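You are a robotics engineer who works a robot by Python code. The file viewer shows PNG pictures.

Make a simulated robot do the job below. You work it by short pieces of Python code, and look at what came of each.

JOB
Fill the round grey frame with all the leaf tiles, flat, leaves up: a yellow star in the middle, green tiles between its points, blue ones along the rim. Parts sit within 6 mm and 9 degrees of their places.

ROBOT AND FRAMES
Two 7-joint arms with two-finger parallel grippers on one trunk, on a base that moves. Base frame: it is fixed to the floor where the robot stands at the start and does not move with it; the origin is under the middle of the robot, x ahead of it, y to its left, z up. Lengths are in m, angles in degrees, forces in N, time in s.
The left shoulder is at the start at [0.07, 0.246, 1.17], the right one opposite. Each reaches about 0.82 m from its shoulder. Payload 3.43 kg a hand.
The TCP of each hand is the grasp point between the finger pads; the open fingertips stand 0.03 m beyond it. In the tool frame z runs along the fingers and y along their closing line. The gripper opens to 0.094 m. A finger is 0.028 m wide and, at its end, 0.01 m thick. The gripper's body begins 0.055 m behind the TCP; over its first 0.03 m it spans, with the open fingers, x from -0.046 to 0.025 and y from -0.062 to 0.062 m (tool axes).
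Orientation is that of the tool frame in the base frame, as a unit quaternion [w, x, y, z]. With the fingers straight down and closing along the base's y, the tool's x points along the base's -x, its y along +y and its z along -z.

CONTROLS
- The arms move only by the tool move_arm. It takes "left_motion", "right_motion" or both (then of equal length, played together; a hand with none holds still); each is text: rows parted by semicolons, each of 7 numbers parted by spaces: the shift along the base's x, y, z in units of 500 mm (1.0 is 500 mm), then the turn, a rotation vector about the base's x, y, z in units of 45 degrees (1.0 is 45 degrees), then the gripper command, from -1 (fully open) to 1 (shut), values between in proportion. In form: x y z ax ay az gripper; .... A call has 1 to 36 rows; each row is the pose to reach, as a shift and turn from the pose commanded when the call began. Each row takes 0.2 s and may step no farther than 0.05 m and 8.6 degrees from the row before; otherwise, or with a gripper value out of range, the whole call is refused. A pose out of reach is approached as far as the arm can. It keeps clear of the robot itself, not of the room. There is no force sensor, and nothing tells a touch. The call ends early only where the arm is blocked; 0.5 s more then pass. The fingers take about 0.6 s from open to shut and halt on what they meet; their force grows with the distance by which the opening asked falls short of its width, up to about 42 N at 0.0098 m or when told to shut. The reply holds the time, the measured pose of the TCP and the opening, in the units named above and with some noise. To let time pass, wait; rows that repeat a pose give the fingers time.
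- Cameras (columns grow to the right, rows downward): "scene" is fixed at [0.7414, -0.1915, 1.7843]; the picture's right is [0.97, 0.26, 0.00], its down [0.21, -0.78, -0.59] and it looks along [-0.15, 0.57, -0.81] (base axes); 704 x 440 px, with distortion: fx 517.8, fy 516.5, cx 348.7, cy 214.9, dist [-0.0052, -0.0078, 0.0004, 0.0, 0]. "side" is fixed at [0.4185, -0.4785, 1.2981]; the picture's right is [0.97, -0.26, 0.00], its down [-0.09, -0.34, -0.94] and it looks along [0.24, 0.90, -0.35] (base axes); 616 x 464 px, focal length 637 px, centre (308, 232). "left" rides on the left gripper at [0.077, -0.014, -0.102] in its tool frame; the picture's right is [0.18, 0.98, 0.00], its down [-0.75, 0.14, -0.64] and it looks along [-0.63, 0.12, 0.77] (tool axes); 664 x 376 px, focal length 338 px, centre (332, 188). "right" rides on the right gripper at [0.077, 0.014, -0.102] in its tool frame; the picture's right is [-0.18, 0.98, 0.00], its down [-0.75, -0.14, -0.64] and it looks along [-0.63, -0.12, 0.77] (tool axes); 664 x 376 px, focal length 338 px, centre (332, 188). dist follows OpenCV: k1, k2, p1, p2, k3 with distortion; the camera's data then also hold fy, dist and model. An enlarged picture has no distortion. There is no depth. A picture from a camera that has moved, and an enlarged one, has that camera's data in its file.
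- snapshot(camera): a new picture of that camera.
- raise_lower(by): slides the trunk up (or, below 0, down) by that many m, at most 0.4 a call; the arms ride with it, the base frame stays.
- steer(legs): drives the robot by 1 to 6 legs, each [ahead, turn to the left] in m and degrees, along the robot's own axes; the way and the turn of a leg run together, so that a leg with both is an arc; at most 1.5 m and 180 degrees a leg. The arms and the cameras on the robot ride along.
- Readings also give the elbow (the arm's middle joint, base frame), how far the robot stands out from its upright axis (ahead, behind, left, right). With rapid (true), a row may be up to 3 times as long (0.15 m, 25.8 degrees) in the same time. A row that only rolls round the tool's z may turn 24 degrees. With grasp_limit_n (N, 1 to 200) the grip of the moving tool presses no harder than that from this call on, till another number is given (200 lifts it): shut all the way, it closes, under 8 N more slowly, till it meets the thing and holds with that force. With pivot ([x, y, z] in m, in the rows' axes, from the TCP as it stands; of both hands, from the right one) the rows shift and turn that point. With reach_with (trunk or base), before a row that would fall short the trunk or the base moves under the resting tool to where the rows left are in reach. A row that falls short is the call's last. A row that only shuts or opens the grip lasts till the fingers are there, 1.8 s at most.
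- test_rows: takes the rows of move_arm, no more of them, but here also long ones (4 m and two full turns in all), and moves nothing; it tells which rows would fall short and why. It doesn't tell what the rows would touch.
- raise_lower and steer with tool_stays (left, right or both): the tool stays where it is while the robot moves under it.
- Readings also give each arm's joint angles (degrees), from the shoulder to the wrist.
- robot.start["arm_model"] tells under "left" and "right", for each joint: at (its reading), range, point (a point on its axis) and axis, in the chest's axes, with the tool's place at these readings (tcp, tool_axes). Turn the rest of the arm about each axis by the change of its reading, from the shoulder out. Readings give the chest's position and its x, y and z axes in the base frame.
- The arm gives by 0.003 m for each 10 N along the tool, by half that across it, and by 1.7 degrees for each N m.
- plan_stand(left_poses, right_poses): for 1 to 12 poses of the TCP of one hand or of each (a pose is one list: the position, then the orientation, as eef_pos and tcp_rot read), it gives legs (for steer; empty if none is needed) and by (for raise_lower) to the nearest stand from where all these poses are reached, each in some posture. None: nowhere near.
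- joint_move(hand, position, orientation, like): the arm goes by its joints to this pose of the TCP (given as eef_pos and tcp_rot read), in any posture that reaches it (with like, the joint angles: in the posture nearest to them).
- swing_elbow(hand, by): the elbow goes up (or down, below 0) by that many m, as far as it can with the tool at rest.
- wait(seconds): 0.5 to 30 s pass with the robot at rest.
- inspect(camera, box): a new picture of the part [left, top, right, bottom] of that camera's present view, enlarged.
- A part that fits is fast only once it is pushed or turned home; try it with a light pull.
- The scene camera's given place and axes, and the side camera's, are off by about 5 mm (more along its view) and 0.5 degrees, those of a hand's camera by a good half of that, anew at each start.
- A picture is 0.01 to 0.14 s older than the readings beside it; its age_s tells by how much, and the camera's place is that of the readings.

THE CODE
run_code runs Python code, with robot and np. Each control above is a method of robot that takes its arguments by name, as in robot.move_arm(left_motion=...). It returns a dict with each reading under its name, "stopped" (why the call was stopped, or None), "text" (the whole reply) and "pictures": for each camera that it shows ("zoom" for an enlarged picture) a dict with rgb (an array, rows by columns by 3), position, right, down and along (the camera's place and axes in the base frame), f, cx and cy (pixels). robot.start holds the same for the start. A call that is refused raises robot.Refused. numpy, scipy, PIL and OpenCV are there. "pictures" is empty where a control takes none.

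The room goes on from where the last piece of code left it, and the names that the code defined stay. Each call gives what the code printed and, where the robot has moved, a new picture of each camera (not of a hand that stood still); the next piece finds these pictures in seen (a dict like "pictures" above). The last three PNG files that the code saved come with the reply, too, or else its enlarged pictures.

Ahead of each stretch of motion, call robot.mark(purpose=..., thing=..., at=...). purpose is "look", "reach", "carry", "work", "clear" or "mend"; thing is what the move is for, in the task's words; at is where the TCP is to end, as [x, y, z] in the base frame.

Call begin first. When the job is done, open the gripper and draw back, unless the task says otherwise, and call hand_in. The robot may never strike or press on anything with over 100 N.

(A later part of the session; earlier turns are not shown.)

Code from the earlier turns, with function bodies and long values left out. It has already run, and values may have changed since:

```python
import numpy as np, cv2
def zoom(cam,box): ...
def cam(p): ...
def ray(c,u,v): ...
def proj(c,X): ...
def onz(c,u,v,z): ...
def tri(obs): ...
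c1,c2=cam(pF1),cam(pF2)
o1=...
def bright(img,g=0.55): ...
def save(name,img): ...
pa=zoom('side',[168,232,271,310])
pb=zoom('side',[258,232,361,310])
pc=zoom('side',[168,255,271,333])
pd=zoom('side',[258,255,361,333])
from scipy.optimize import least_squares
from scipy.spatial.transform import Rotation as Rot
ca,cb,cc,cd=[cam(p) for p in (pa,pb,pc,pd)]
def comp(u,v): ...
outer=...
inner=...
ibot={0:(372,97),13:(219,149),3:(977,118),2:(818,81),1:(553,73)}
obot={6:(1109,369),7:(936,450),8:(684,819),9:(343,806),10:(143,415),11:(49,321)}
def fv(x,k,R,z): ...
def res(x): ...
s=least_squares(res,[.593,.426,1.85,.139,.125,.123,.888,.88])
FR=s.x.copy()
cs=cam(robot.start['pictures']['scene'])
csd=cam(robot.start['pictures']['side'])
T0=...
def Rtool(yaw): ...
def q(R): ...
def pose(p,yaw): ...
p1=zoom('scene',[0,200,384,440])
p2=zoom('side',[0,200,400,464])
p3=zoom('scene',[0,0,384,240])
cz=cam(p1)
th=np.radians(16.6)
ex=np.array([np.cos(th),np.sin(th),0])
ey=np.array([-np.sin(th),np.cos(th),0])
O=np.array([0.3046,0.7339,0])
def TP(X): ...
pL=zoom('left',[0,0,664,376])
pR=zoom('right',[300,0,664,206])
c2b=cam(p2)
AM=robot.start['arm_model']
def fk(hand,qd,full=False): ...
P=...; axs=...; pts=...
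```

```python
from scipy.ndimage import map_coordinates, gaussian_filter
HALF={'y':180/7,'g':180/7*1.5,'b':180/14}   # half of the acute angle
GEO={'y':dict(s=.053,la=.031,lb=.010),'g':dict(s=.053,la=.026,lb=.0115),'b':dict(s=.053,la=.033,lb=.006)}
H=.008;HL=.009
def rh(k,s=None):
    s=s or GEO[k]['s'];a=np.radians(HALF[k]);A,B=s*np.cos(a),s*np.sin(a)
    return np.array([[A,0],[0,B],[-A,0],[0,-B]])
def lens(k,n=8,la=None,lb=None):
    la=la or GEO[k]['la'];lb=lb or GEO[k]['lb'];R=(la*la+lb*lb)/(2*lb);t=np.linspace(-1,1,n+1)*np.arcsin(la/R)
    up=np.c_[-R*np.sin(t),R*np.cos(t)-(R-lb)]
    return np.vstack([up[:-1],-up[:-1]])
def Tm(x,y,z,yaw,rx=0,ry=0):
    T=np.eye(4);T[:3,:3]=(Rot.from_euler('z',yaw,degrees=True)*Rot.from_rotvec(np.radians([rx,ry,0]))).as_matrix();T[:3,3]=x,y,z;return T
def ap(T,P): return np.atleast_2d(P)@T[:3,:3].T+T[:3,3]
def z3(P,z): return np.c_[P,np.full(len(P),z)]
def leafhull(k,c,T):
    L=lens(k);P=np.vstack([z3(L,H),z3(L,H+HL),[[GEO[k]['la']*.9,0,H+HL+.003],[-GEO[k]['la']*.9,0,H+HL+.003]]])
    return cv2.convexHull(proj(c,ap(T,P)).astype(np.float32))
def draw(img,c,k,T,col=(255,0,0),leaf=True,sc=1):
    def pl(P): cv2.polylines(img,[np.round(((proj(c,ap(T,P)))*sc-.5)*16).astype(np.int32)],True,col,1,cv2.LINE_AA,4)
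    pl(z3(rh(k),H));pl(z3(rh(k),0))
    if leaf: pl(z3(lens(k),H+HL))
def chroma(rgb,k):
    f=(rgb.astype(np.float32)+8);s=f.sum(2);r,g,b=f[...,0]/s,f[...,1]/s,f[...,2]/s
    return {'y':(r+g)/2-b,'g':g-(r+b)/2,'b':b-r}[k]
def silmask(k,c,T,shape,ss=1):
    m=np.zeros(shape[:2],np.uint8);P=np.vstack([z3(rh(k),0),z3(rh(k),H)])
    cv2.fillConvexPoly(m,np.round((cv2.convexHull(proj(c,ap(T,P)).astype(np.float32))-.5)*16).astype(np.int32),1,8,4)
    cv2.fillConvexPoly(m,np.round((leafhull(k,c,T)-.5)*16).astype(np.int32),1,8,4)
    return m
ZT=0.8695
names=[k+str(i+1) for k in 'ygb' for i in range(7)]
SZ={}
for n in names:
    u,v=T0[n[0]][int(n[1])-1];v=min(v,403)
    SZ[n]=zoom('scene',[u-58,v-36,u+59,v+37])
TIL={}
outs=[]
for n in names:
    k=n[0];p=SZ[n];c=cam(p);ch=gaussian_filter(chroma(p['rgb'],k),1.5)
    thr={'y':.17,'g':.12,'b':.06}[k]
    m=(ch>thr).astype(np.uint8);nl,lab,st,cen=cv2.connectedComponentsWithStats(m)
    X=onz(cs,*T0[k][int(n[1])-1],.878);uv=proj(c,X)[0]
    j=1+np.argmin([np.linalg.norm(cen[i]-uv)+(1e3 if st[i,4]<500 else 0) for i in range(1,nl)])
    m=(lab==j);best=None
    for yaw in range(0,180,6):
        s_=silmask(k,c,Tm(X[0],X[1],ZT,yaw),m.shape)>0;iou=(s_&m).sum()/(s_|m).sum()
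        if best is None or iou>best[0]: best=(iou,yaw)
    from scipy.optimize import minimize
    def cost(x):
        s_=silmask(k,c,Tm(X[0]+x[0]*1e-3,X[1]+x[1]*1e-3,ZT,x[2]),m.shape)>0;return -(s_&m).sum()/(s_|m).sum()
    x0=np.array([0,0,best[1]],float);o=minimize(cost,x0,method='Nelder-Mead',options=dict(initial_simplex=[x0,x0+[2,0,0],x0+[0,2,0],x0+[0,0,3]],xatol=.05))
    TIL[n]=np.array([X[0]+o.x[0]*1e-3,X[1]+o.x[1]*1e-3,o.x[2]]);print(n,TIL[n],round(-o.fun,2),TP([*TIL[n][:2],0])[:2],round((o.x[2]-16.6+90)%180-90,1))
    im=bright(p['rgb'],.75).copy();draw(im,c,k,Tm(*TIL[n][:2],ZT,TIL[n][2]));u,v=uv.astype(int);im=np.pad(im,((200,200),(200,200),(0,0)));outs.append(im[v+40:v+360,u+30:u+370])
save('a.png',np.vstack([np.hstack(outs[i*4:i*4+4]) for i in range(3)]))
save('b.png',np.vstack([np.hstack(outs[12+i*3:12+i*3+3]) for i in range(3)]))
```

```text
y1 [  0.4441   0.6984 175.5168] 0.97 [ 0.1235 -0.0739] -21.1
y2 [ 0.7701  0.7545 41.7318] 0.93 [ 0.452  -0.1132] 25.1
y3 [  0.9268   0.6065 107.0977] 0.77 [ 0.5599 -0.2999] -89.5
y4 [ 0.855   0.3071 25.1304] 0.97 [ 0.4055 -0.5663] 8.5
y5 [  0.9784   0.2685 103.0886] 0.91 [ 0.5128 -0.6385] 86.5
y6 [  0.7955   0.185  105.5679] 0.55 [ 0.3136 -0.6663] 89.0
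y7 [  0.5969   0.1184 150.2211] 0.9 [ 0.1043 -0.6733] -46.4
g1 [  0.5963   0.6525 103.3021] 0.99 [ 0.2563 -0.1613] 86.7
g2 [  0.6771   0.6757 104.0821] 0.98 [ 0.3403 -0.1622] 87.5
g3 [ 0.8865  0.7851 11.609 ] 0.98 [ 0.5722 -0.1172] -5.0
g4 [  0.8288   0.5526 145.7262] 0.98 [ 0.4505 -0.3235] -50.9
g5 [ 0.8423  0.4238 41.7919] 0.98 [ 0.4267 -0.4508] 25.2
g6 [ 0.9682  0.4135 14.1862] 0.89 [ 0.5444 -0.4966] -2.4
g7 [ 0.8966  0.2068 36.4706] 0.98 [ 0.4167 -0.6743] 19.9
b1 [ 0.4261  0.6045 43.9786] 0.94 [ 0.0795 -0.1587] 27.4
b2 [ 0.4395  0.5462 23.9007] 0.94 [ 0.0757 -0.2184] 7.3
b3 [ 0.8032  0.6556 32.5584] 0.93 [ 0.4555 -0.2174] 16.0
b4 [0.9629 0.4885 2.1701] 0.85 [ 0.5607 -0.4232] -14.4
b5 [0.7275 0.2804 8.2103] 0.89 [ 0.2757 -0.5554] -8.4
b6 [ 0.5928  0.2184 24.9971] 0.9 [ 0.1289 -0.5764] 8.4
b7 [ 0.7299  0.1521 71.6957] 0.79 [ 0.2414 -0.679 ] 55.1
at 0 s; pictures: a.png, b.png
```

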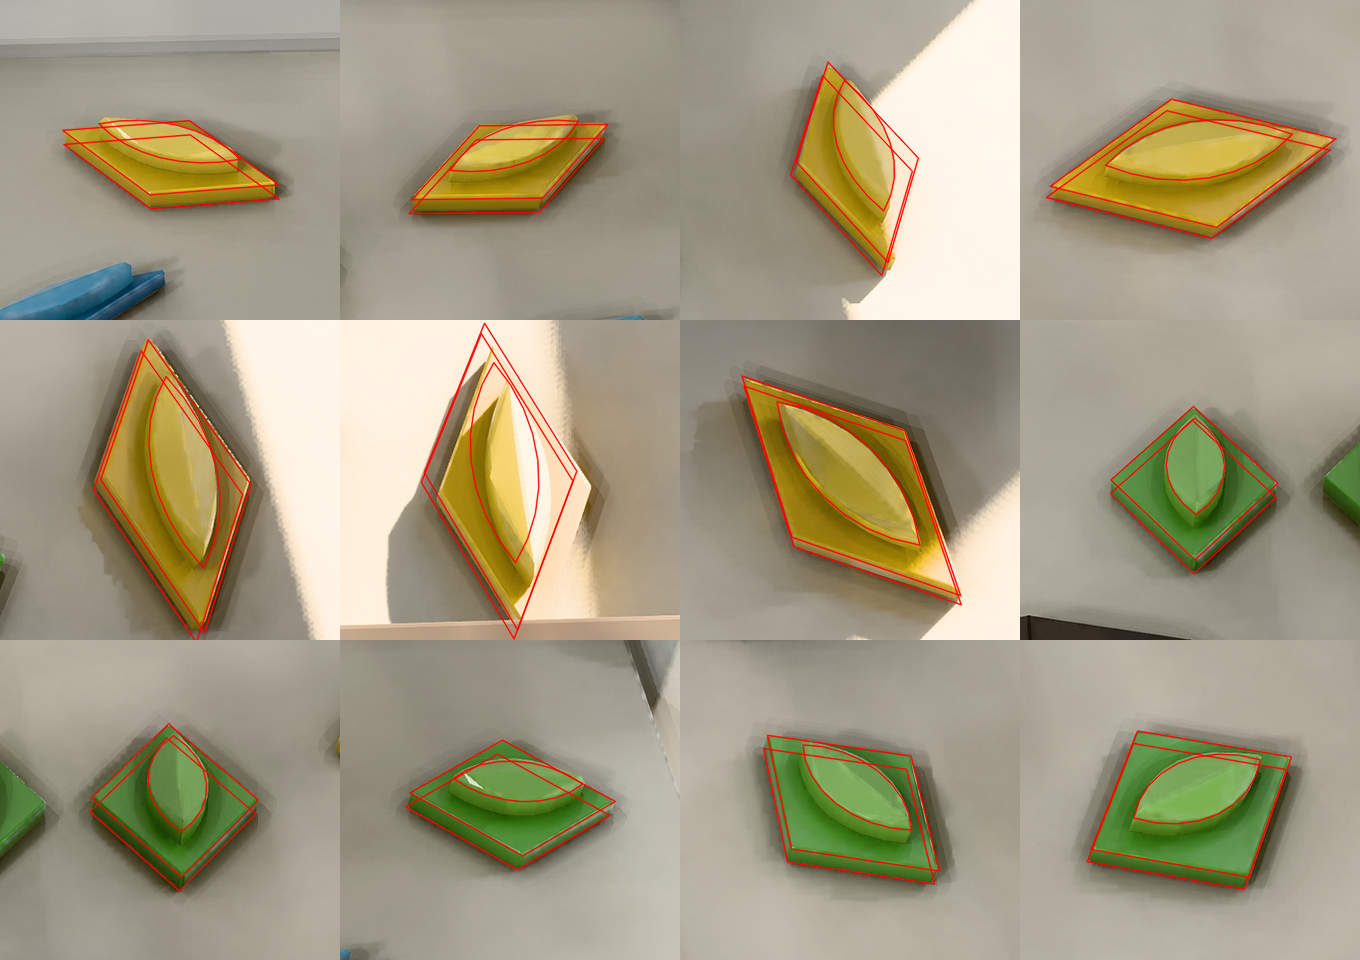

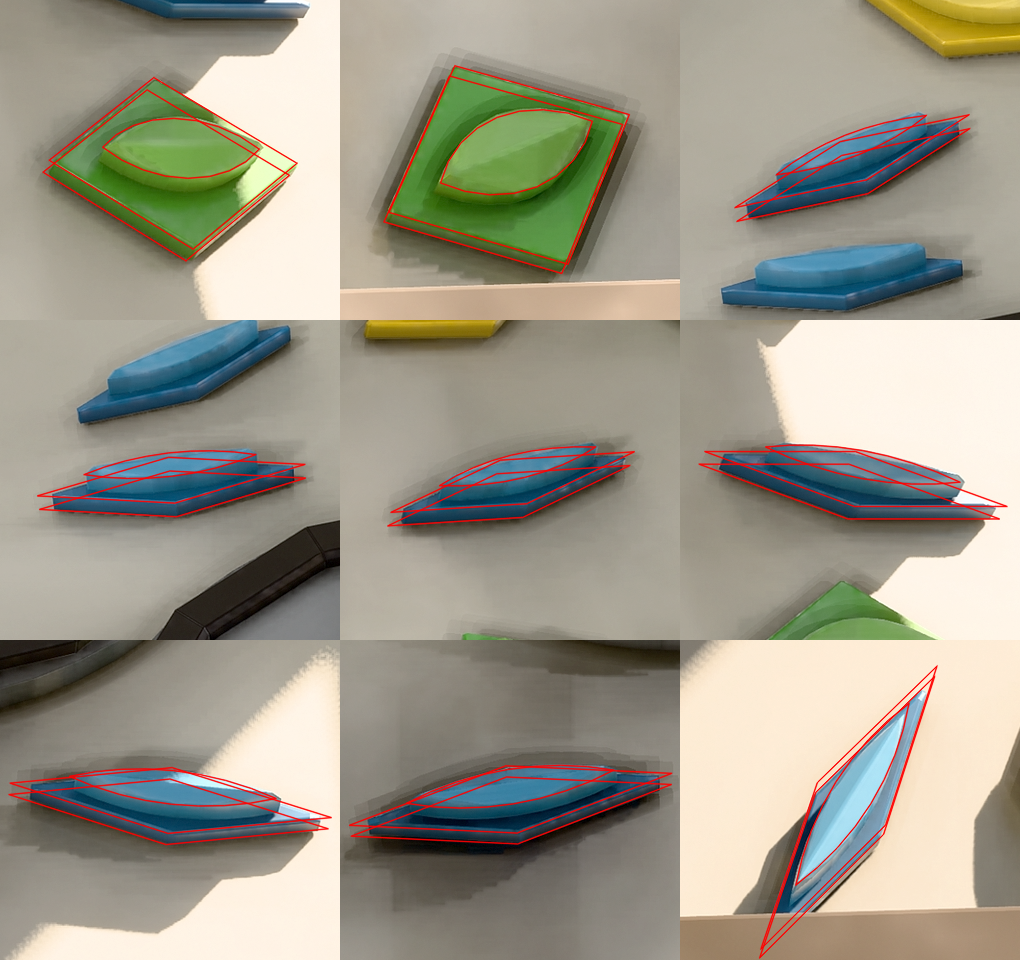

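```python
def BP(x,y,z=0): return O+ex*x+ey*y+np.array([0,0,z])
def endpose(legs,st=(0,0,0)):
    x,y,h=st
    for a,t in legs:
        tr=np.radians(t);hr=np.radians(h)
        if abs(tr)<1e-6: x+=a*np.cos(hr);y+=a*np.sin(hr)
        else: x+=a/tr*(np.sin(hr+tr)-np.sin(hr));y-=a/tr*(np.cos(hr+tr)-np.cos(hr))
        h+=t
    return x,y,h
for n in ['y3','y5','g3','g6','b4','y2']:
    r=robot.plan_stand(left_poses=[pose([*TIL[n][:2],.91],17)])
    if r['legs'] is None: print(n,None);continue
    e=endpose(r['legs']);print(n,r['legs'],r['by'],TP([e[0],e[1],0])[:2],round(e[2]-16.6,1))
for xx,yy in [(.55,-.25),(.58,-.3),(.6,-.3),(.62,-.3),(.55,-.15),(.53,-.12)]:
    r=robot.plan_stand(left_poses=[pose(BP(xx,yy,.91),17)])
    if r['legs'] is None: print(xx,yy,None);continue
    e=endpose(r['legs']);print(xx,yy,r['by'],TP([e[0],e[1],0])[:2],round(e[2]-16.6,1))
for e in (120,130,135,140,144):
    qq=list(AM['left']['at']);qq[3]=e;P,Rt,pts,axs=fk('left',qq,True);print(e,np.linalg.norm(pts[5]-pts[1]))
rs=[robot.snapshot(camera='left') for i in range(12)]
print(rs[0].keys())
print(np.std([r['pictures']['left']['position'] for r in rs],0),np.std([r['pictures']['left']['along'] for r in rs],0))
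```

```text
y3 [[0.0, 33.7], [0.2704, 0.0], [0.0, -63.7]] 0.0 [-0.2431 -0.5368] -46.6
y5 [[0.0, -29.7], [0.6047, 0.0], [0.0, 29.7]] 0.0 [-0.0838 -1.0535] -16.6
g3 None
g6 [[0.0, 33.7], [0.2704, 0.0], [0.0, -93.7]] 0.0 [-0.2431 -0.5368] -76.6
b4 [[0.0, 33.7], [0.2704, 0.0], [0.0, -63.7]] 0.0 [-0.2431 -0.5368] -46.6
y2 [[0.0, 68.2], [0.4039, 0.0], [0.0, -98.2]] 0.0 [-0.2507 -0.2998] -46.6
0.55 -0.25 0.0 [-0.2507 -0.2998] -76.6
0.58 -0.3 0.0 [-0.2507 -0.2998] -76.6
0.6 -0.3 None
0.62 -0.3 None
0.55 -0.15 0.0 [-0.2507 -0.2998] -46.6
0.53 -0.12 0.0 [-0.2507 -0.2998] -46.6
120 0.3654081016755008
130 0.3200358280741557
135 0.2964786667950966
140 0.2724150762199545
144 0.2528414277262896
dict_keys(['stopped', 'text', 'taken', 'pictures'])
[0. 0. 0.] [0. 0. 0.]
at 0 s; pictures: scene, side
```

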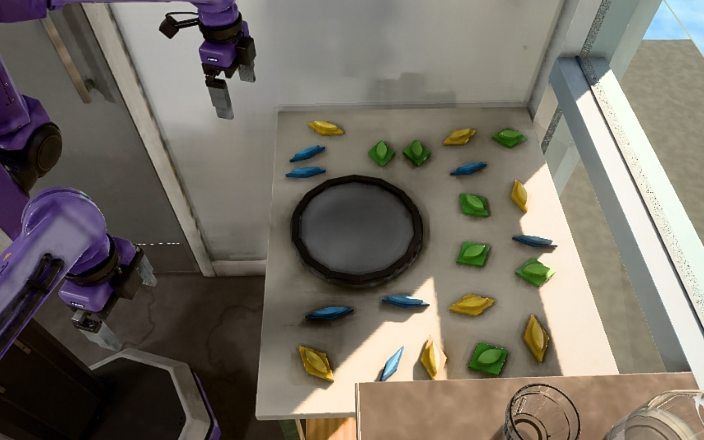

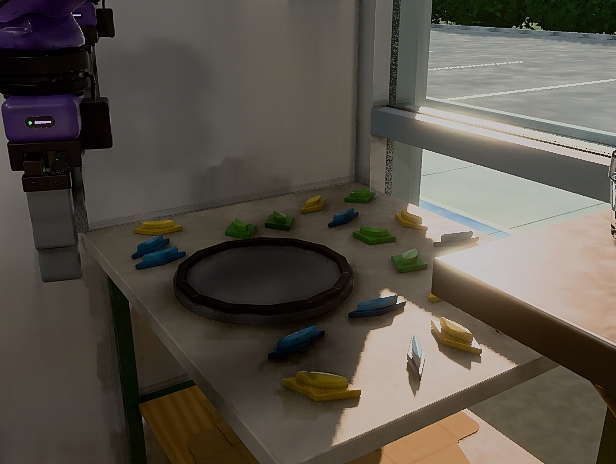

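```python
from scipy.optimize import linear_sum_assignment, differential_evolution
TIL['y3']=np.array([*(TIL['y3'][:2]+[.001,0]),110.]);TIL['y6']=np.array([.7995,.1825,105.5])
SN=.0545
def slots(F,par):
    # F: x,y,angle(rad) of vertex 0
    S={}
    for i in range(7):
        a=F[2]+(2*i+par)*2*np.pi/14  # green / rim vertex direction
        b=a+2*np.pi/14               # yellow and blue direction
        ry=SN*np.cos(np.pi/7);rg=SN*(1+np.cos(2*np.pi/7));rb=2*ry+SN*np.cos(3*np.pi/7)
        S['y%d'%i]=np.array([F[0]+ry*np.cos(b),F[1]+ry*np.sin(b),np.degrees(b)%180])
        S['g%d'%i]=np.array([F[0]+rg*np.cos(a),F[1]+rg*np.sin(a),(np.degrees(a)+90)%180])
        S['b%d'%i]=np.array([F[0]+rb*np.cos(b),F[1]+rb*np.sin(b),(np.degrees(b)+90)%180])
    return S
tp={k:np.array([TP([*TIL[k+str(i+1)][:2],0])[:2] for i in range(7)]) for k in 'ygb'}
sp={par:{k:np.array([TP([*slots(FR,par)[k+str(i)][:2],0])[:2] for i in range(7)]) for k in 'ygb'} for par in (0,1)}
def marg(S,P,zc,zl):
    d=np.linalg.norm(P-S,axis=1)
    lo=min(abs(zc-zl),abs(zc-1.142));hi=max(abs(zc-zl),abs(zc-1.142))
    return np.minimum(np.hypot(d,lo)-.253,.6268-np.hypot(d,hi))
import itertools
PERM=np.array(list(itertools.permutations(range(7))))
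def bott(M):
    v=np.unique(M);lo,hi=0,len(v)-1
    while lo<hi:
        m=(lo+hi+1)//2;r,c=linear_sum_assignment(M<v[m])
        if (M[r,c]>=v[m]).all(): lo=m
        else: hi=m-1
    return v[lo]
def shoulder(y0,h,x0=-.247): a=np.radians(74.1+h);return np.array([x0+.2558*np.cos(a),y0+.2558*np.sin(a)])
def score(Ss,sets,par,zc):
    return min(bott(np.max([np.minimum.outer(marg(Ss[j],tp[k],zc,1.10),marg(Ss[j],sp[par][k],zc,1.111)) for j in sets[k]],0)) for k in 'ygb')
import time
for nm,ns,sets,same in [('free2',2,dict(y=[0,1],g=[0,1],b=[0,1]),False),('strict4',4,dict(y=[0,1],g=[1,2],b=[2,3]),False),('free3rot',3,dict(y=[0,1,2],g=[0,1,2],b=[0,1,2]),True),('free3',3,dict(y=[0,1,2],g=[0,1,2],b=[0,1,2]),False)]:
  for par in (0,1):
    t0=time.time()
    def f(x):
        Ss=[shoulder(x[0] if same else x[2*j],x[2*j+1]) for j in range(ns)];return -score(Ss,sets,par,x[-1])
    o=differential_evolution(f,[(-.8,-.32),(-75,15)]*ns+[(1.17,1.26)],maxiter=40,popsize=10,seed=1,polish=False,tol=1e-3)
    print(nm,par,round(-o.fun,4),o.x.round(3),[shoulder(o.x[0] if same else o.x[2*j],o.x[2*j+1]).round(3) for j in range(ns)],round(time.time()-t0))
```

```text
free2 0 0.0224 [ -0.321 -46.408  -0.659 -73.22    1.182] [array([-0.021, -0.202]), array([ 0.009, -0.655])] 3
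free2 1 0.016 [ -0.321 -51.716  -0.799 -39.267   1.184] [array([-0.01 , -0.224]), array([-0.037, -0.653])] 2
strict4 0 0.0155 [ -0.775 -34.468  -0.327 -58.626  -0.718  -7.063  -0.589 -67.307   1.237] [array([-0.05 , -0.612]), array([-0.   , -0.258]), array([-0.147, -0.483]), array([ 0.007, -0.559])] 4
strict4 1 0.013 [ -0.707 -52.957  -0.333 -58.674  -0.511  -9.071  -0.592 -51.826   1.256] [array([-0.008, -0.615]), array([-0.   , -0.265]), array([-0.139, -0.279]), array([-0.01 , -0.495])] 4
free3rot 0 0.0075 [ -0.325 -71.864  -0.669 -43.769  -0.595   8.578   1.252] [array([ 0.009, -0.315]), array([-0.026, -0.196]), array([-0.214, -0.071])] 5
free3rot 1 0.009 [ -0.323 -47.031  -0.371 -72.661  -0.674  -0.112   1.254] [array([-0.019, -0.206]), array([ 0.009, -0.316]), array([-0.176, -0.077])] 4
free3 0 0.0304 [ -0.32  -52.241  -0.567  11.86   -0.609 -67.949   1.174] [array([-0.01 , -0.225]), array([-0.229, -0.312]), array([ 0.007, -0.582])] 3
free3 1 0.0317 [ -0.32  -54.174  -0.356 -16.78   -0.614 -71.089   1.176] [array([-0.007, -0.233]), array([-0.109, -0.141]), array([ 0.008, -0.601])] 3
at 0 s; pictures: none, as the robot has not moved
```

```python
def score2(Ss,sets,par,zc):
    out=[]
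    for k in 'ygb':
        M=np.max([np.minimum.outer(marg(Ss[j],tp[k],zc,1.10),marg(Ss[j],sp[par][k],zc,1.111)) for j in sets[k]],0)
        out.append(bott(M))
    return out
sets=dict(y=[0,1],g=[1,2],b=[2,3])
RES=[]
for mode in ['all','pair01','pair23','pair12','pair01_23']:
 for par in (0,1):
  for seed in (1,2):
    def un(x):
        y=list(x[0:8:2])
        if mode in('pair01','pair01_23'): y[1]=y[0]
        if mode in('pair23','pair01_23'): y[3]=y[2]
        if mode=='pair12': y[2]=y[1]
        return y,x[1:8:2]
    def f(x):
        y,h=un(x);Ss=[shoulder(a,b) for a,b in zip(y,h)]
        s_=score2(Ss,sets,par,x[-1])
        return -min(min(s_),.022)-.1*np.minimum(s_,.022).sum()+.006*(np.abs(np.diff(y)).sum()+.3*abs(y[0]+.66))+.00001*np.abs(np.diff(h)).sum()
    o=differential_evolution(f,[(-.8,-.325),(-72,15)]*4+[(1.17,1.25)],maxiter=90,popsize=10,seed=seed,polish=False,tol=1e-4)
    y,h=un(o.x);Ss=[shoulder(a,b) for a,b in zip(y,h)]
    print(mode,par,round(-o.fun,4),np.round(score2(Ss,sets,par,o.x[-1]),3),np.round(y,3),np.round(h),round(o.x[-1],3))
```

```text
all 0 0.0173 [0.017 0.017 0.017] [-0.679 -0.329 -0.39  -0.588] [-60. -59. -19. -57.] 1.248
all 0 0.022 [0.023 0.022 0.022] [-0.693 -0.33  -0.71  -0.457] [-59. -52. -71. -44.] 1.216
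all 1 0.0137 [0.013 0.013 0.029] [-0.636 -0.342 -0.426 -0.573] [-68. -56. -16. -70.] 1.25
all 1 0.0217 [0.025 0.021 0.022] [-0.73  -0.325 -0.638 -0.625] [-58. -45. -69.   8.] 1.172
pair01 0 0.0031 [0.004 0.004 0.025] [-0.41  -0.41  -0.34  -0.623] [-22. -53. -21. -43.] 1.204
pair01 0 0.0168 [0.015 0.016 0.024] [-0.542 -0.542 -0.337 -0.438] [-47. -11. -59.   1.] 1.25
pair01 1 0.0038 [0.003 0.011 0.025] [-0.345 -0.345 -0.379 -0.599] [-40. -66. -25. -68.] 1.25
pair01 1 0.0027 [0.003 0.003 0.023] [-0.393 -0.393 -0.393 -0.577] [-27. -56. -25. -69.] 1.238
pair23 0 0.0156 [0.017 0.016 0.023] [-0.66  -0.325 -0.692 -0.692] [-72. -55.   1. -48.] 1.171
pair23 0 0.0069 [0.026 0.008 0.008] [-0.672 -0.381 -0.656 -0.656] [-71. -44. -70.  -5.] 1.175
pair23 1 0.0126 [0.013 0.013 0.015] [-0.665 -0.329 -0.514 -0.514] [-68. -58.  -8. -64.] 1.25
pair23 1 0.0203 [0.02  0.02  0.023] [-0.435 -0.776 -0.335 -0.335] [-41. -44. -56.  -1.] 1.229
pair12 0 0.0139 [0.013 0.013 0.021] [-0.556 -0.355 -0.355 -0.431] [-68. -15. -53.   1.] 1.237
pair12 0 0.0183 [0.017 0.017 0.024] [-0.687 -0.327 -0.327 -0.526] [-61. -60. -29. -71.] 1.249
pair12 1 0.0134 [0.013 0.013 0.023] [-0.703 -0.343 -0.343 -0.588] [-60. -56. -26. -64.] 1.25
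pair12 1 0.014 [0.013 0.013 0.032] [-0.633 -0.346 -0.346 -0.577] [-71. -56. -31. -70.] 1.25
pair01_23 0 0.0122 [0.015 0.011 0.011] [-0.543 -0.543 -0.352 -0.352] [-47. -12. -54.  -5.] 1.25
pair01_23 0 0.0122 [0.015 0.011 0.011] [-0.541 -0.541 -0.352 -0.352] [-47. -12. -54.  -4.] 1.25
pair01_23 1 0.0015 [0.003 0.01  0.006] [-0.351 -0.351 -0.705 -0.705] [-39. -65.  -8. -47.] 1.25
pair01_23 1 0.0009 [0.003 0.003 0.008] [-0.394 -0.394 -0.659 -0.659] [-27. -56. -71. -19.] 1.237
at 0 s; pictures: none, as the robot has not moved
```

```python
def score3(Ss,sets,par,zc):
    out=[]
    for k in 'ygb':
        a,b=sets[k]
        mt=[marg(Ss[j],tp[k],zc,1.10) for j in (a,b)];ms=[marg(Ss[j],sp[par][k],zc,1.111) for j in (a,b)]
        M=np.maximum(np.minimum.outer(mt[0],ms[0]),np.minimum.outer(mt[1],ms[1]))
        best=bott(M)
        t=np.argmin(mt[1]);M2=M.copy();M2[t]=np.maximum(M2[t],np.minimum(mt[0][t],ms[1]))
        out.append(max(best,bott(M2)))
    return out
for mode in ['all','pair01','pair01_23']:
 for par in (0,1):
  for zc in (1.17,1.22):
    def un(x):
        y=list(x[0:8:2])
        if mode in('pair01','pair01_23'): y[1]=y[0]
        if mode in('pair23','pair01_23'): y[3]=y[2]
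        return y,x[1:8:2]
    def f(x):
        y,h=un(x);Ss=[shoulder(a,b) for a,b in zip(y,h)]
        s_=score3(Ss,sets,par,zc)
        return -min(min(s_),.025)-.2*np.minimum(s_,.025).sum()+.004*(np.abs(np.diff(y)).sum())+.00001*np.abs(np.diff(h)).sum()
    o=differential_evolution(f,[(-.72,-.45),(-72,-25),(-.72,-.325),(-30,15),(-.6,-.325),(-72,-25),(-.7,-.325),(-30,15)],maxiter=70,popsize=10,seed=1,polish=False,tol=1e-4)
    y,h=un(o.x);Ss=[shoulder(a,b) for a,b in zip(y,h)]
    print(mode,par,zc,np.round(score3(Ss,sets,par,zc),3),np.round(y,3),np.round(h))
```

```text
all 0 1.17 [0.016 0.019 0.028] [-0.561 -0.415 -0.368 -0.389] [-72. -14. -50.   8.]
all 0 1.22 [0.016 0.016 0.025] [-0.573 -0.574 -0.358 -0.359] [-49.  -7. -53.   2.]
all 1 1.17 [0.018 0.023 0.027] [-0.595 -0.72  -0.359 -0.35 ] [-54.  -6. -53.   4.]
all 1 1.22 [0.02  0.021 0.032] [-0.53  -0.419 -0.34  -0.362] [-72. -16. -58.   9.]
pair01 0 1.17 [0.015 0.015 0.025] [-0.576 -0.576 -0.38  -0.38 ] [-55.  -5. -48.   4.]
pair01 0 1.22 [0.016 0.016 0.025] [-0.574 -0.574 -0.358 -0.358] [-50.  -7. -53.   1.]
pair01 1 1.17 [0.015 0.014 0.03 ] [-0.537 -0.537 -0.387 -0.385] [-72.  -5. -51.   6.]
pair01 1 1.22 [0.016 0.016 0.025] [-0.527 -0.527 -0.356 -0.355] [-71.  -7. -54.   2.]
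pair01_23 0 1.17 [0.015 0.015 0.025] [-0.576 -0.576 -0.38  -0.38 ] [-55.  -5. -49.   4.]
pair01_23 0 1.22 [0.016 0.016 0.025] [-0.574 -0.574 -0.358 -0.358] [-49.  -7. -53.   2.]
pair01_23 1 1.17 [0.018 0.011 0.026] [-0.596 -0.596 -0.393 -0.393] [-52.  -4. -47.   5.]
pair01_23 1 1.22 [0.016 0.016 0.026] [-0.527 -0.527 -0.357 -0.357] [-71.  -7. -54.   3.]
at 0 s; pictures: none, as the robot has not moved
```

```python
pR2=zoom('right',[325,0,560,133]);pL2=zoom('left',[50,0,290,136]);pL3=zoom('left',[260,0,500,136]);pS2=zoom('scene',[250,385,370,440])
save('a.png',np.vstack([np.hstack([bright(pR2['rgb'],.7),bright(pL2['rgb'],.7)]),np.hstack([bright(pL3['rgb'],.7),bright(pS2['rgb'],.7)[:376,:664]])]))
pS3=zoom('side',[90,330,270,464]);save('b.png',bright(pS3['rgb']))
```

```text
at 0 s; pictures: a.png, b.png
```

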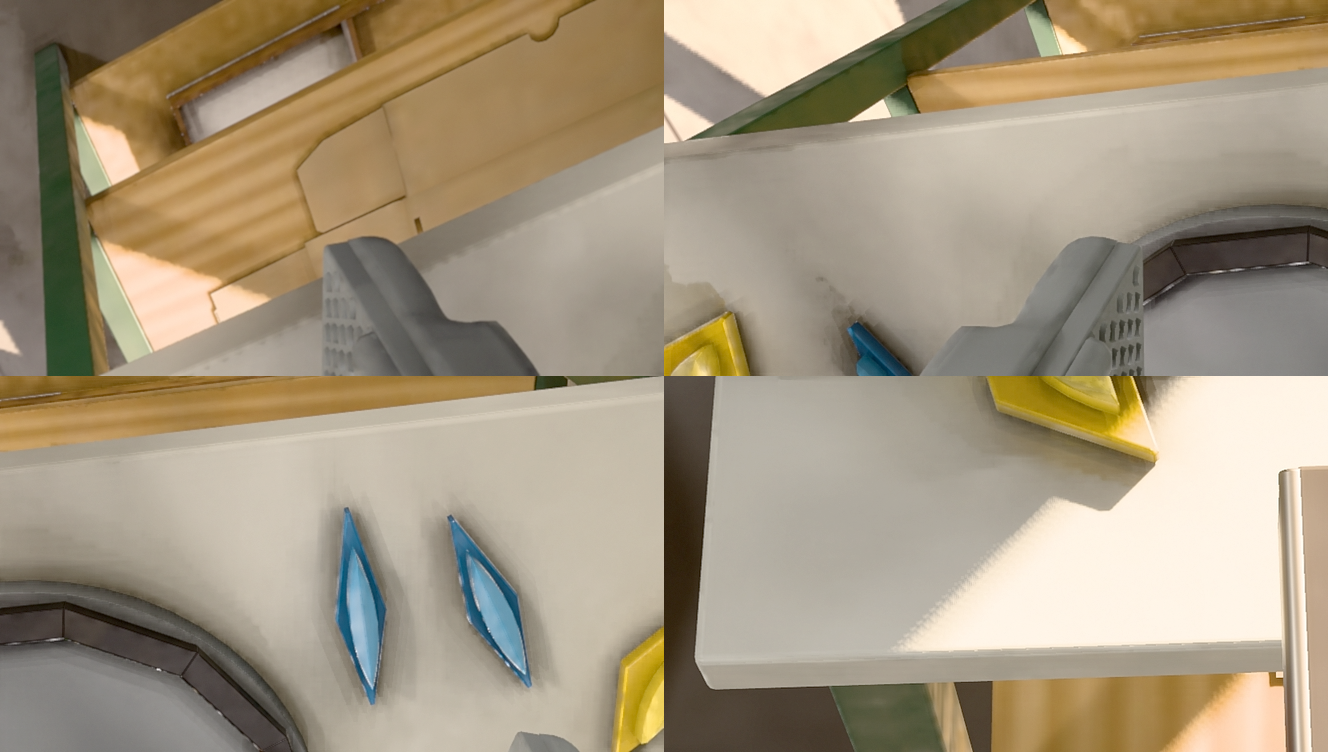

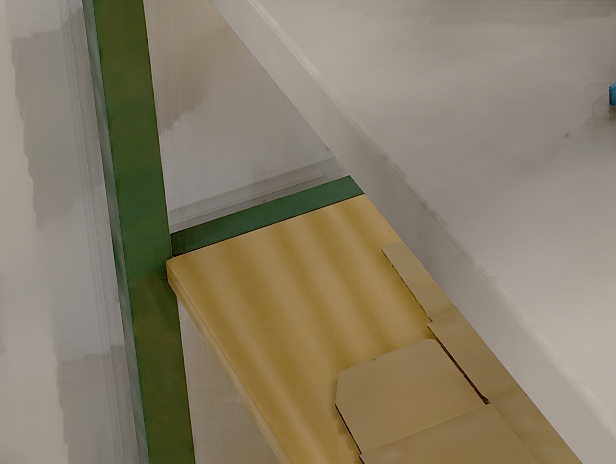

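```python
cr2,cl2=cam(pR2),cam(pL2)
X,e=tri([(cr2,87,198),(cl2,243,74)]);print('upper shelf',TP(X),e)
X,e=tri([(cr2,70,87),(cl2,374,-3)]);print('lower shelf',TP(X),e)
print('foot',TP(onz(cr2,36,52,0)),TP(onz(cr2,57,42,0)))
print('table edge', [TP(onz(cam(p1),u,v,.8695)) for u,v in [(470,396),(487,170),(496,5)]])
pw=zoom('scene',[270,90,387,163]);pw2=zoom('scene',[430,80,547,153]);pw3=zoom('side',[70,190,173,268])
save('a.png',np.vstack([bright(pw['rgb'],1.2),bright(pw2['rgb'],1.2)]));save('b.png',bright(pw3['rgb']))
print(robot.test_rows(right_motion='-0.5 -0.72 -1.1 0 0 0 -1')['text'])
```

```text
upper shelf [ 0.0616 -0.722   0.4685] [np.float64(0.0004590351504571106), np.float64(0.00045903515045700466)]
lower shelf [ 0.0658 -0.7247  0.1446] [np.float64(0.0020574782947348482), np.float64(0.0020574782947350104)]
foot [ 0.048  -0.7546  0.    ] [ 0.0496 -0.7278  0.    ]
table edge [array([ 0.0026, -0.7621,  0.8695]), array([ 0.0025, -0.5259,  0.8695]), array([-0.0018, -0.2999,  0.8695])]
right hand would fall short: row 1 (row 1: joint 4 at its end (1 is at the shoulder); short by 0.423 m and 0.0 degrees; another posture of the arm reaches the last pose; with reach_with the robot looks for a place from which the rows are in reach)
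at 0 s; pictures: scene, side, a.png, b.png
```

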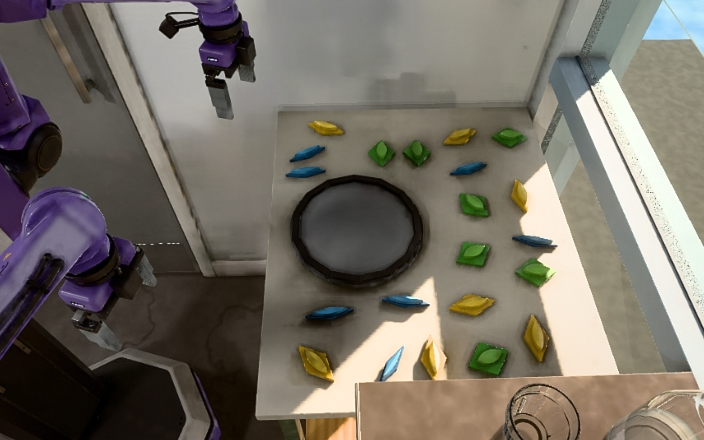

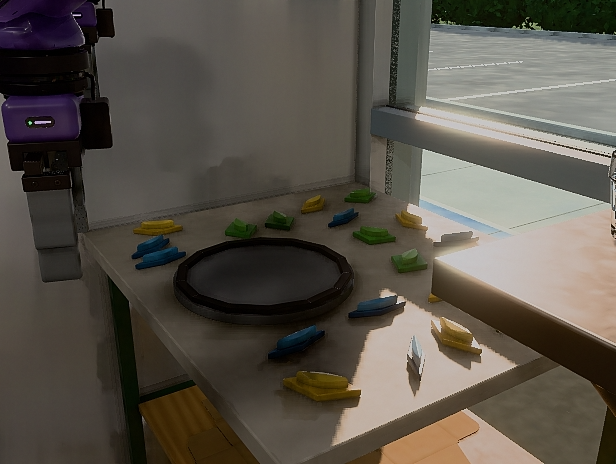

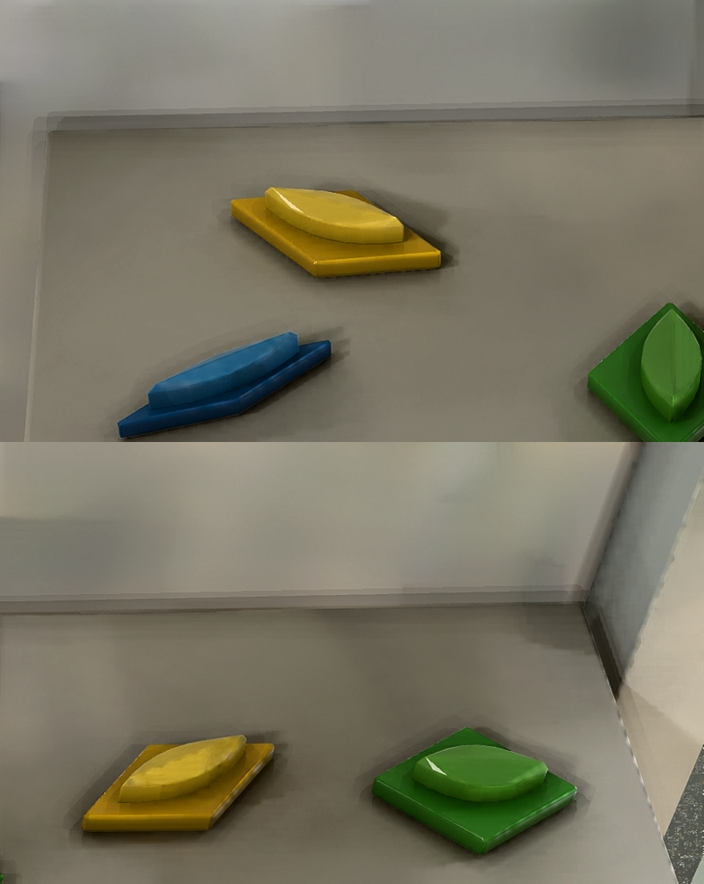

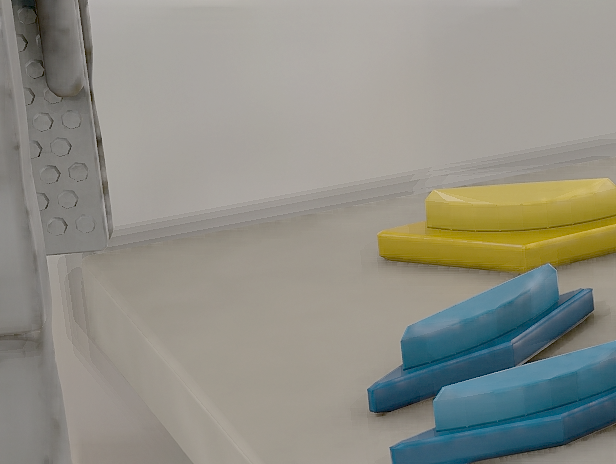

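```python
SL=slots(FR,0)
stands={'F1':(-.25,-.59,-53),'N1':(-.25,-.59,-6),'F2':(-.25,-.38,-49),'N2':(-.26,-.55,3)}
def table(stands,SL):
    Ss={n:shoulder(y,h,x) for n,(x,y,h) in stands.items()};print(Ss)
    for n in names:
        t=TP([*TIL[n][:2],0])[:2];print(n,t.round(3),round((TIL[n][2]-16.6+90)%180-90),[round(float(np.hypot(np.linalg.norm(t-S),.07)),3) for S in Ss.values()])
    for n in sorted(SL):
        t=TP([*SL[n][:2],0])[:2];print('slot',n,t.round(3),round((SL[n][2]-16.6+90)%180-90),[round(float(np.hypot(np.linalg.norm(t-S),.03)),3) for S in Ss.values()])
table(stands,SL)
def rowtxt(R): return '; '.join(' '.join('%.5f'%v for v in r) for r in R)
from scipy.interpolate import CubicSpline
W=np.array([[0,0,0],[-.01,-.14,-.22],[-.11,-.29,-.42],[-.2,-.36,-.52]])
sW=np.r_[0,np.cumsum(np.linalg.norm(np.diff(W,axis=0),axis=1))];sp_=CubicSpline(sW,W,bc_type='natural')
u=np.linspace(0,1,19)[1:];u=.7*u+.3*(.5-.5*np.cos(np.pi*u))
Rr=[list(sp_(a*sW[-1])/.5)+[0,0,0,-1] for a in u]
print(np.linalg.norm(np.diff(np.array(Rr)[:,:3],axis=0),axis=1).max()*.5)
print(robot.test_rows(right_motion=rowtxt(Rr))['text'])
```

```text
{'F1': array([-0.0114, -0.4979]), 'N1': array([-0.1546, -0.3527]), 'F2': array([-0.0184, -0.2715]), 'N2': array([-0.2029, -0.3007])}
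y1 [ 0.123 -0.074] -21 [0.45, 0.4, 0.253, 0.404]
y2 [ 0.452 -0.113] 25 [0.606, 0.656, 0.501, 0.685]
y3 [ 0.561 -0.3  ] -87 [0.609, 0.721, 0.584, 0.767]
y4 [ 0.405 -0.566] 9 [0.428, 0.603, 0.521, 0.668]
y5 [ 0.513 -0.638] 86 [0.547, 0.729, 0.649, 0.794]
y6 [ 0.317 -0.67 ] 89 [0.377, 0.572, 0.525, 0.641]
y7 [ 0.104 -0.673] -46 [0.221, 0.418, 0.426, 0.488]
g1 [ 0.256 -0.161] 87 [0.436, 0.459, 0.304, 0.485]
g2 [ 0.34  -0.162] 87 [0.491, 0.535, 0.381, 0.565]
g3 [ 0.572 -0.117] -5 [0.7, 0.767, 0.614, 0.8]
g4 [ 0.451 -0.324] -51 [0.499, 0.61, 0.477, 0.658]
g5 [ 0.427 -0.451] 25 [0.446, 0.594, 0.485, 0.651]
g6 [ 0.544 -0.497] -2 [0.56, 0.717, 0.61, 0.776]
g7 [ 0.417 -0.674] 20 [0.468, 0.659, 0.597, 0.727]
b1 [ 0.079 -0.159] 27 [0.358, 0.312, 0.165, 0.324]
b2 [ 0.076 -0.218] 7 [0.301, 0.276, 0.129, 0.299]
b3 [ 0.455 -0.217] 16 [0.549, 0.629, 0.482, 0.667]
b4 [ 0.561 -0.423] -14 [0.581, 0.722, 0.603, 0.777]
b5 [ 0.276 -0.555] -8 [0.301, 0.481, 0.415, 0.547]
b6 [ 0.129 -0.576] 8 [0.175, 0.368, 0.346, 0.437]
b7 [ 0.241 -0.679] 55 [0.319, 0.518, 0.488, 0.588]
slot b0 [ 0.139 -0.278] 26 [0.268, 0.304, 0.16, 0.344]
slot b1 [ 0.08  -0.354] 78 [0.173, 0.236, 0.131, 0.289]
slot b2 [ 0.102 -0.447] -51 [0.128, 0.275, 0.215, 0.339]
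slot b3 [ 0.188 -0.488] 0 [0.202, 0.37, 0.3, 0.435]
slot b4 [ 0.274 -0.445] 52 [0.292, 0.44, 0.342, 0.5]
slot b5 [ 0.295 -0.352] -77 [0.341, 0.45, 0.325, 0.501]
slot b6 [ 0.235 -0.277] -25 [0.332, 0.397, 0.255, 0.439]
slot g0 [ 0.187 -0.289] 0 [0.29, 0.349, 0.208, 0.391]
slot g1 [ 0.118 -0.323] 52 [0.22, 0.276, 0.149, 0.323]
slot g2 [ 0.101 -0.398] -77 [0.154, 0.262, 0.176, 0.321]
slot g3 [ 0.15  -0.457] -25 [0.169, 0.323, 0.252, 0.387]
slot g4 [ 0.226 -0.457] 26 [0.243, 0.396, 0.308, 0.458]
slot g5 [ 0.274 -0.396] 78 [0.304, 0.432, 0.319, 0.487]
slot g6 [ 0.256 -0.321] -51 [0.322, 0.413, 0.281, 0.461]
slot y0 [ 0.166 -0.333] -64 [0.244, 0.322, 0.197, 0.371]
slot y1 [ 0.14  -0.367] -12 [0.202, 0.296, 0.187, 0.35]
slot y2 [ 0.149 -0.408] 39 [0.186, 0.31, 0.218, 0.369]
slot y3 [ 0.188 -0.426] -90 [0.214, 0.352, 0.26, 0.412]
slot y4 [ 0.226 -0.407] -38 [0.256, 0.386, 0.281, 0.443]
slot y5 [ 0.235 -0.366] 13 [0.281, 0.391, 0.272, 0.444]
slot y6 [ 0.208 -0.333] 65 [0.277, 0.365, 0.237, 0.414]
0.04459659775174207
every row is in reach
at 0 s; pictures: scene, side
```

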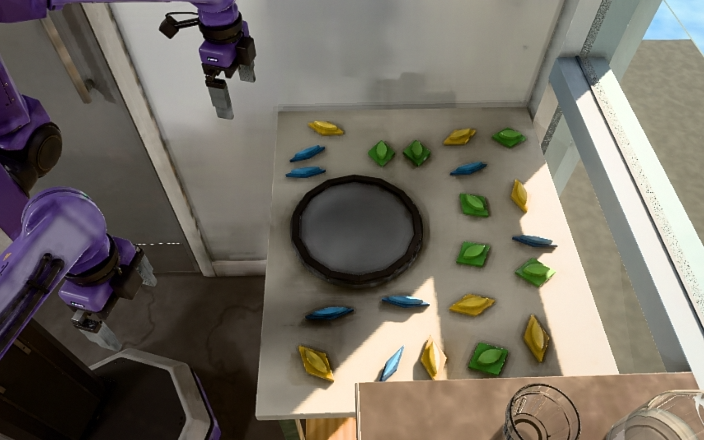

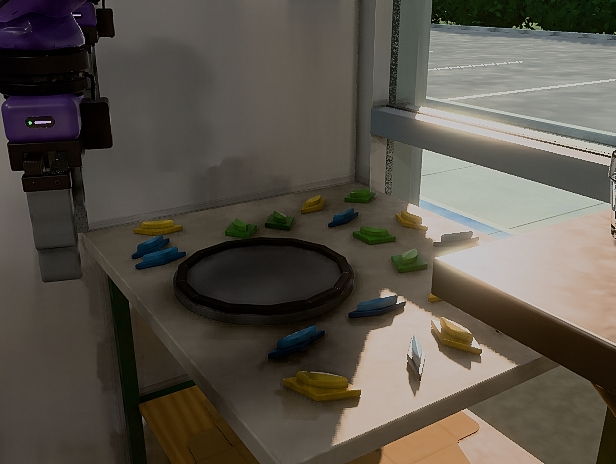

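```python
pf1=zoom('scene',[170,55,287,128]);pf2=zoom('scene',[60,270,190,360]);pf3=zoom('side',[10,215,113,293])
save('a.png',np.vstack([bright(pf1['rgb'],.8),bright(pf2['rgb'],.8)]));save('b.png',bright(pf3['rgb'],.6))
ph1=zoom('left',[140,70,270,144]);ph2=zoom('left',[400,115,530,189])
save('c.png',np.vstack([bright(ph1['rgb'],.7),bright(ph2['rgb'],.7)]))
def Tq(p,qq):
    T=np.eye(4);T[:3,:3]=Rot.from_quat([qq[1],qq[2],qq[3],qq[0]]).as_matrix();T[:3,3]=p;return T
TL0=Tq(robot.start['left_eef_pos'],robot.start['left_tcp_rot']);TR0=Tq(robot.start['right_eef_pos'],robot.start['right_tcp_rot'])
tips=np.array([[sx*.014,sy*yy,.03] for sy in(-1,1) for yy in (.047,.057) for sx in (-1,1)])
for nm,p,T in [('L scene',pf1,TL0),('R scene',pf2,TR0),('R side',pf3,TR0),('L side',pf3,TL0),('h1',ph1,TL0),('h2',ph2,TL0)]:
    print(nm,proj(cam(p),ap(T,tips)).round(0).tolist())
```

```text
L scene [[404.0, 376.0], [316.0, 359.0], [391.0, 399.0], [302.0, 381.0], [519.0, 173.0], [435.0, 158.0], [531.0, 153.0], [447.0, 138.0]]
R scene [[362.0, 375.0], [274.0, 351.0], [344.0, 408.0], [256.0, 383.0], [516.0, 92.0], [433.0, 71.0], [531.0, 65.0], [449.0, 44.0]]
R side [[449.0, 360.0], [218.0, 384.0], [445.0, 392.0], [210.0, 417.0], [482.0, 110.0], [287.0, 127.0], [485.0, 87.0], [293.0, 104.0]]
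L side [[540.0, -624.0], [408.0, -618.0], [538.0, -617.0], [405.0, -611.0], [552.0, -690.0], [433.0, -685.0], [553.0, -696.0], [435.0, -691.0]]
h1 [[434.0, 358.0], [429.0, 64.0], [321.0, 340.0], [301.0, 42.0], [1421.0, 511.0], [1532.0, 257.0], [1518.0, 526.0], [1640.0, 276.0]]
h2 [[-887.0, 129.0], [-892.0, -164.0], [-1000.0, 111.0], [-1020.0, -187.0], [99.0, 282.0], [211.0, 29.0], [197.0, 297.0], [319.0, 48.0]]
at 0 s; pictures: a.png, b.png, c.png
```

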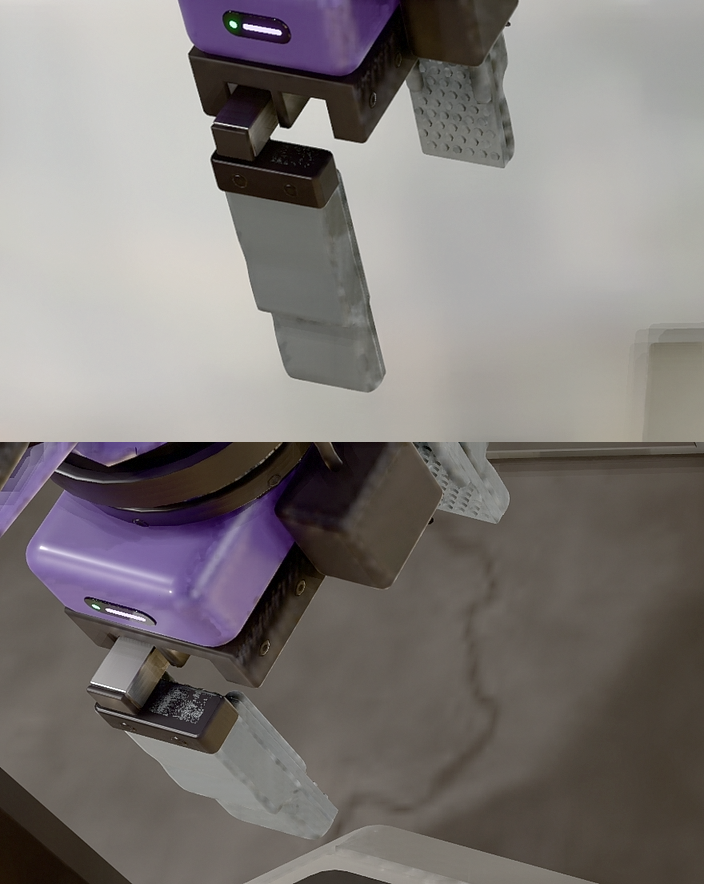

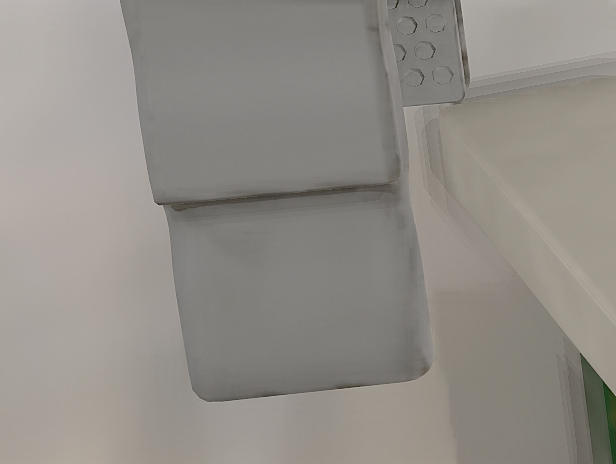

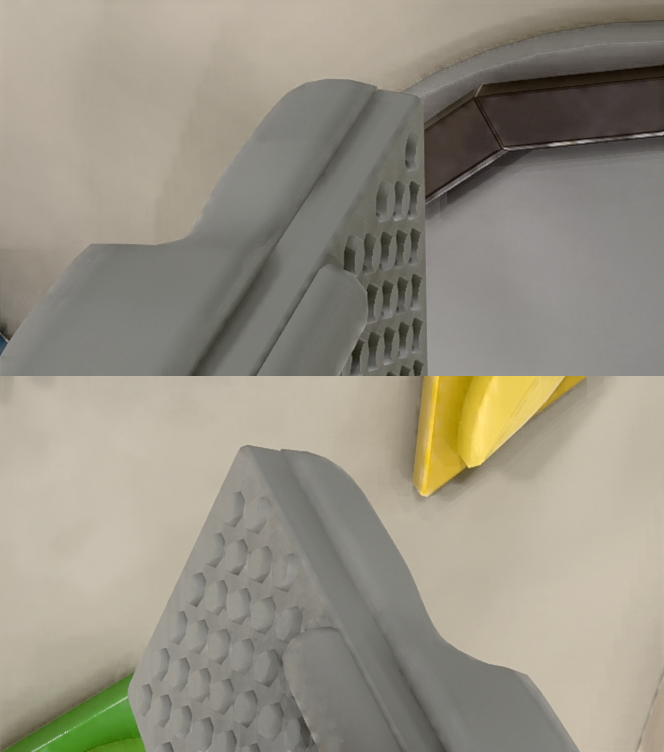

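```python
print('glass',TP(onz(cs,541,415,1.17)),TP(onz(cs,530,384,1.17)),'kettle',TP(onz(cs,660,395,1.2)))
def G(w): return float(np.clip(1-2*w/.094,-1,1))
Rl=[list(np.array([.04,-.06,0])*a/.5)+[0,0,0,-1+(G(.04)+1)*a] for a in u]
robot.mark(purpose='reach',thing='yellow leaf tile',at=[0.40,0.40,1.18])
r=robot.move_arm(left_motion=rowtxt(Rl),right_motion=rowtxt(Rr))
print(r['text'])
```

```text
glass [ 0.3792 -0.8515  1.17  ] [ 0.3749 -0.8157  1.17  ] kettle [ 0.5061 -0.8415  1.2   ]
time_s: 4.5
left_eef_pos: [0.4003, 0.4032, 1.1799]
left_tcp_rot: [-0.002, 0.0, 1.0, 0.001]
left_grip_width: 0.04
left_joint angles: [167.3, -15.9, -38.7, 107.9, 46.2, -86.7, -18.0]
left_elbow: [0.154, 0.1862, 1.4417]
right_eef_pos: [0.1554, -0.3143, 0.6044]
right_tcp_rot: [0.0, 0.0, 1.0, 0.002]
right_grip_width: 0.0938
right_joint angles: [59.6, 63.0, 36.1, 114.2, 1.8, 44.5, -90.4]
right_elbow: [0.1831, -0.4966, 1.0785]
left joints allow a turn about the tool's z of: [150.0, -20.0]
right joints allow a turn about the tool's z of: [310.0, -200.0]
trunk travel left (down, up): [-0.75, 0.09]
robot x, y, heading: [-0.0001, 0.0028, -0.1]
stands out: [0.453, 0.272, 0.457, 0.575]
chest position: [-0.0005, -0.0006, 1.1707]
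chest axes: [[1.0, 0.0, -0.0001], [0.0, 1.0, 0.0], [0.0001, 0.0, 1.0]]
at 4 s; pictures: scene, right, left, side
```

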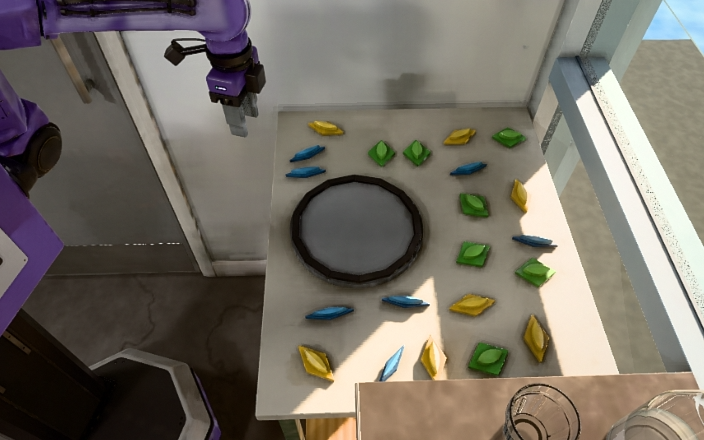

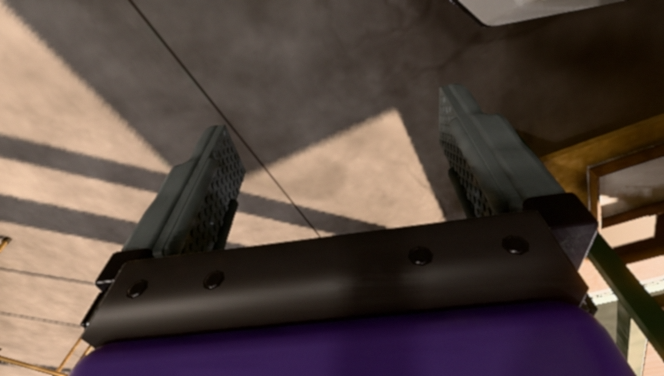

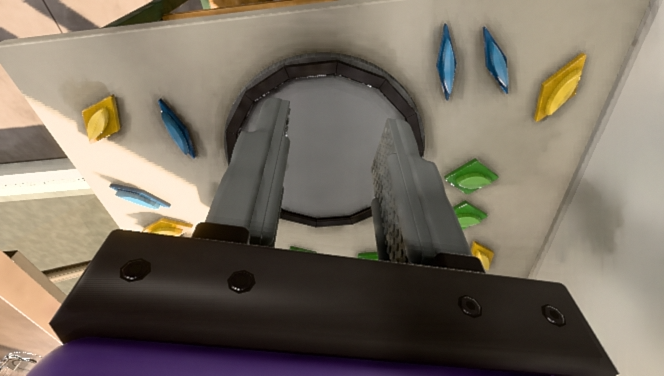

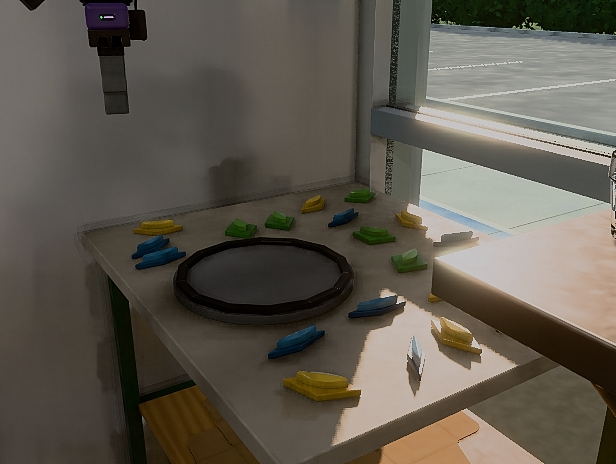

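```python
CAL=[]  # calibration views
def tool(r): return Tq(r['left_eef_pos'],r['left_tcp_rot'])
last=r
CAL.append(dict(T=tool(r),pics=[zoom('left',[200,30,450,240]),zoom('left',[420,10,620,200]),zoom('left',[60,80,260,240])],scene=zoom('scene',[180,80,297,153]),side=zoom('side',[65,60,168,138]),w=r['left_grip_width']))
for a in (15,25,40,60,90,120,-100,-150,-170):
    print(a,robot.test_rows(left_motion=f'0 0 0 0 0 {a/45} 0.15')['text'])
for a in (0,20,40,60,90):
    print('far',a,robot.test_rows(left_motion=f'0.46 -0.1 -0.54 0 0 {a/45} 0.15')['text'])
save('a.png',np.hstack([bright(CAL[0]['scene']['rgb'],.8),bright(CAL[0]['side']['rgb'],.6)[:442]]))
```

```text
15 every row is in reach
25 every row is in reach
40 every row is in reach
60 every row is in reach
90 every row is in reach
120 every row is in reach
-100 every row is in reach
-150 every row is in reach
-170 left hand would fall short: row 1 (row 1: joint 1, 7 at its end (1 is at the shoulder); short by 0.002 m and 11.0 degrees; another posture of the arm reaches the last pose; with reach_with the robot looks for a place from which the rows are in reach)
far 0 every row is in reach
far 20 every row is in reach
far 40 every row is in reach
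far 60 every row is in reach
far 90 every row is in reach
at 4 s; pictures: scene, side, a.png
```

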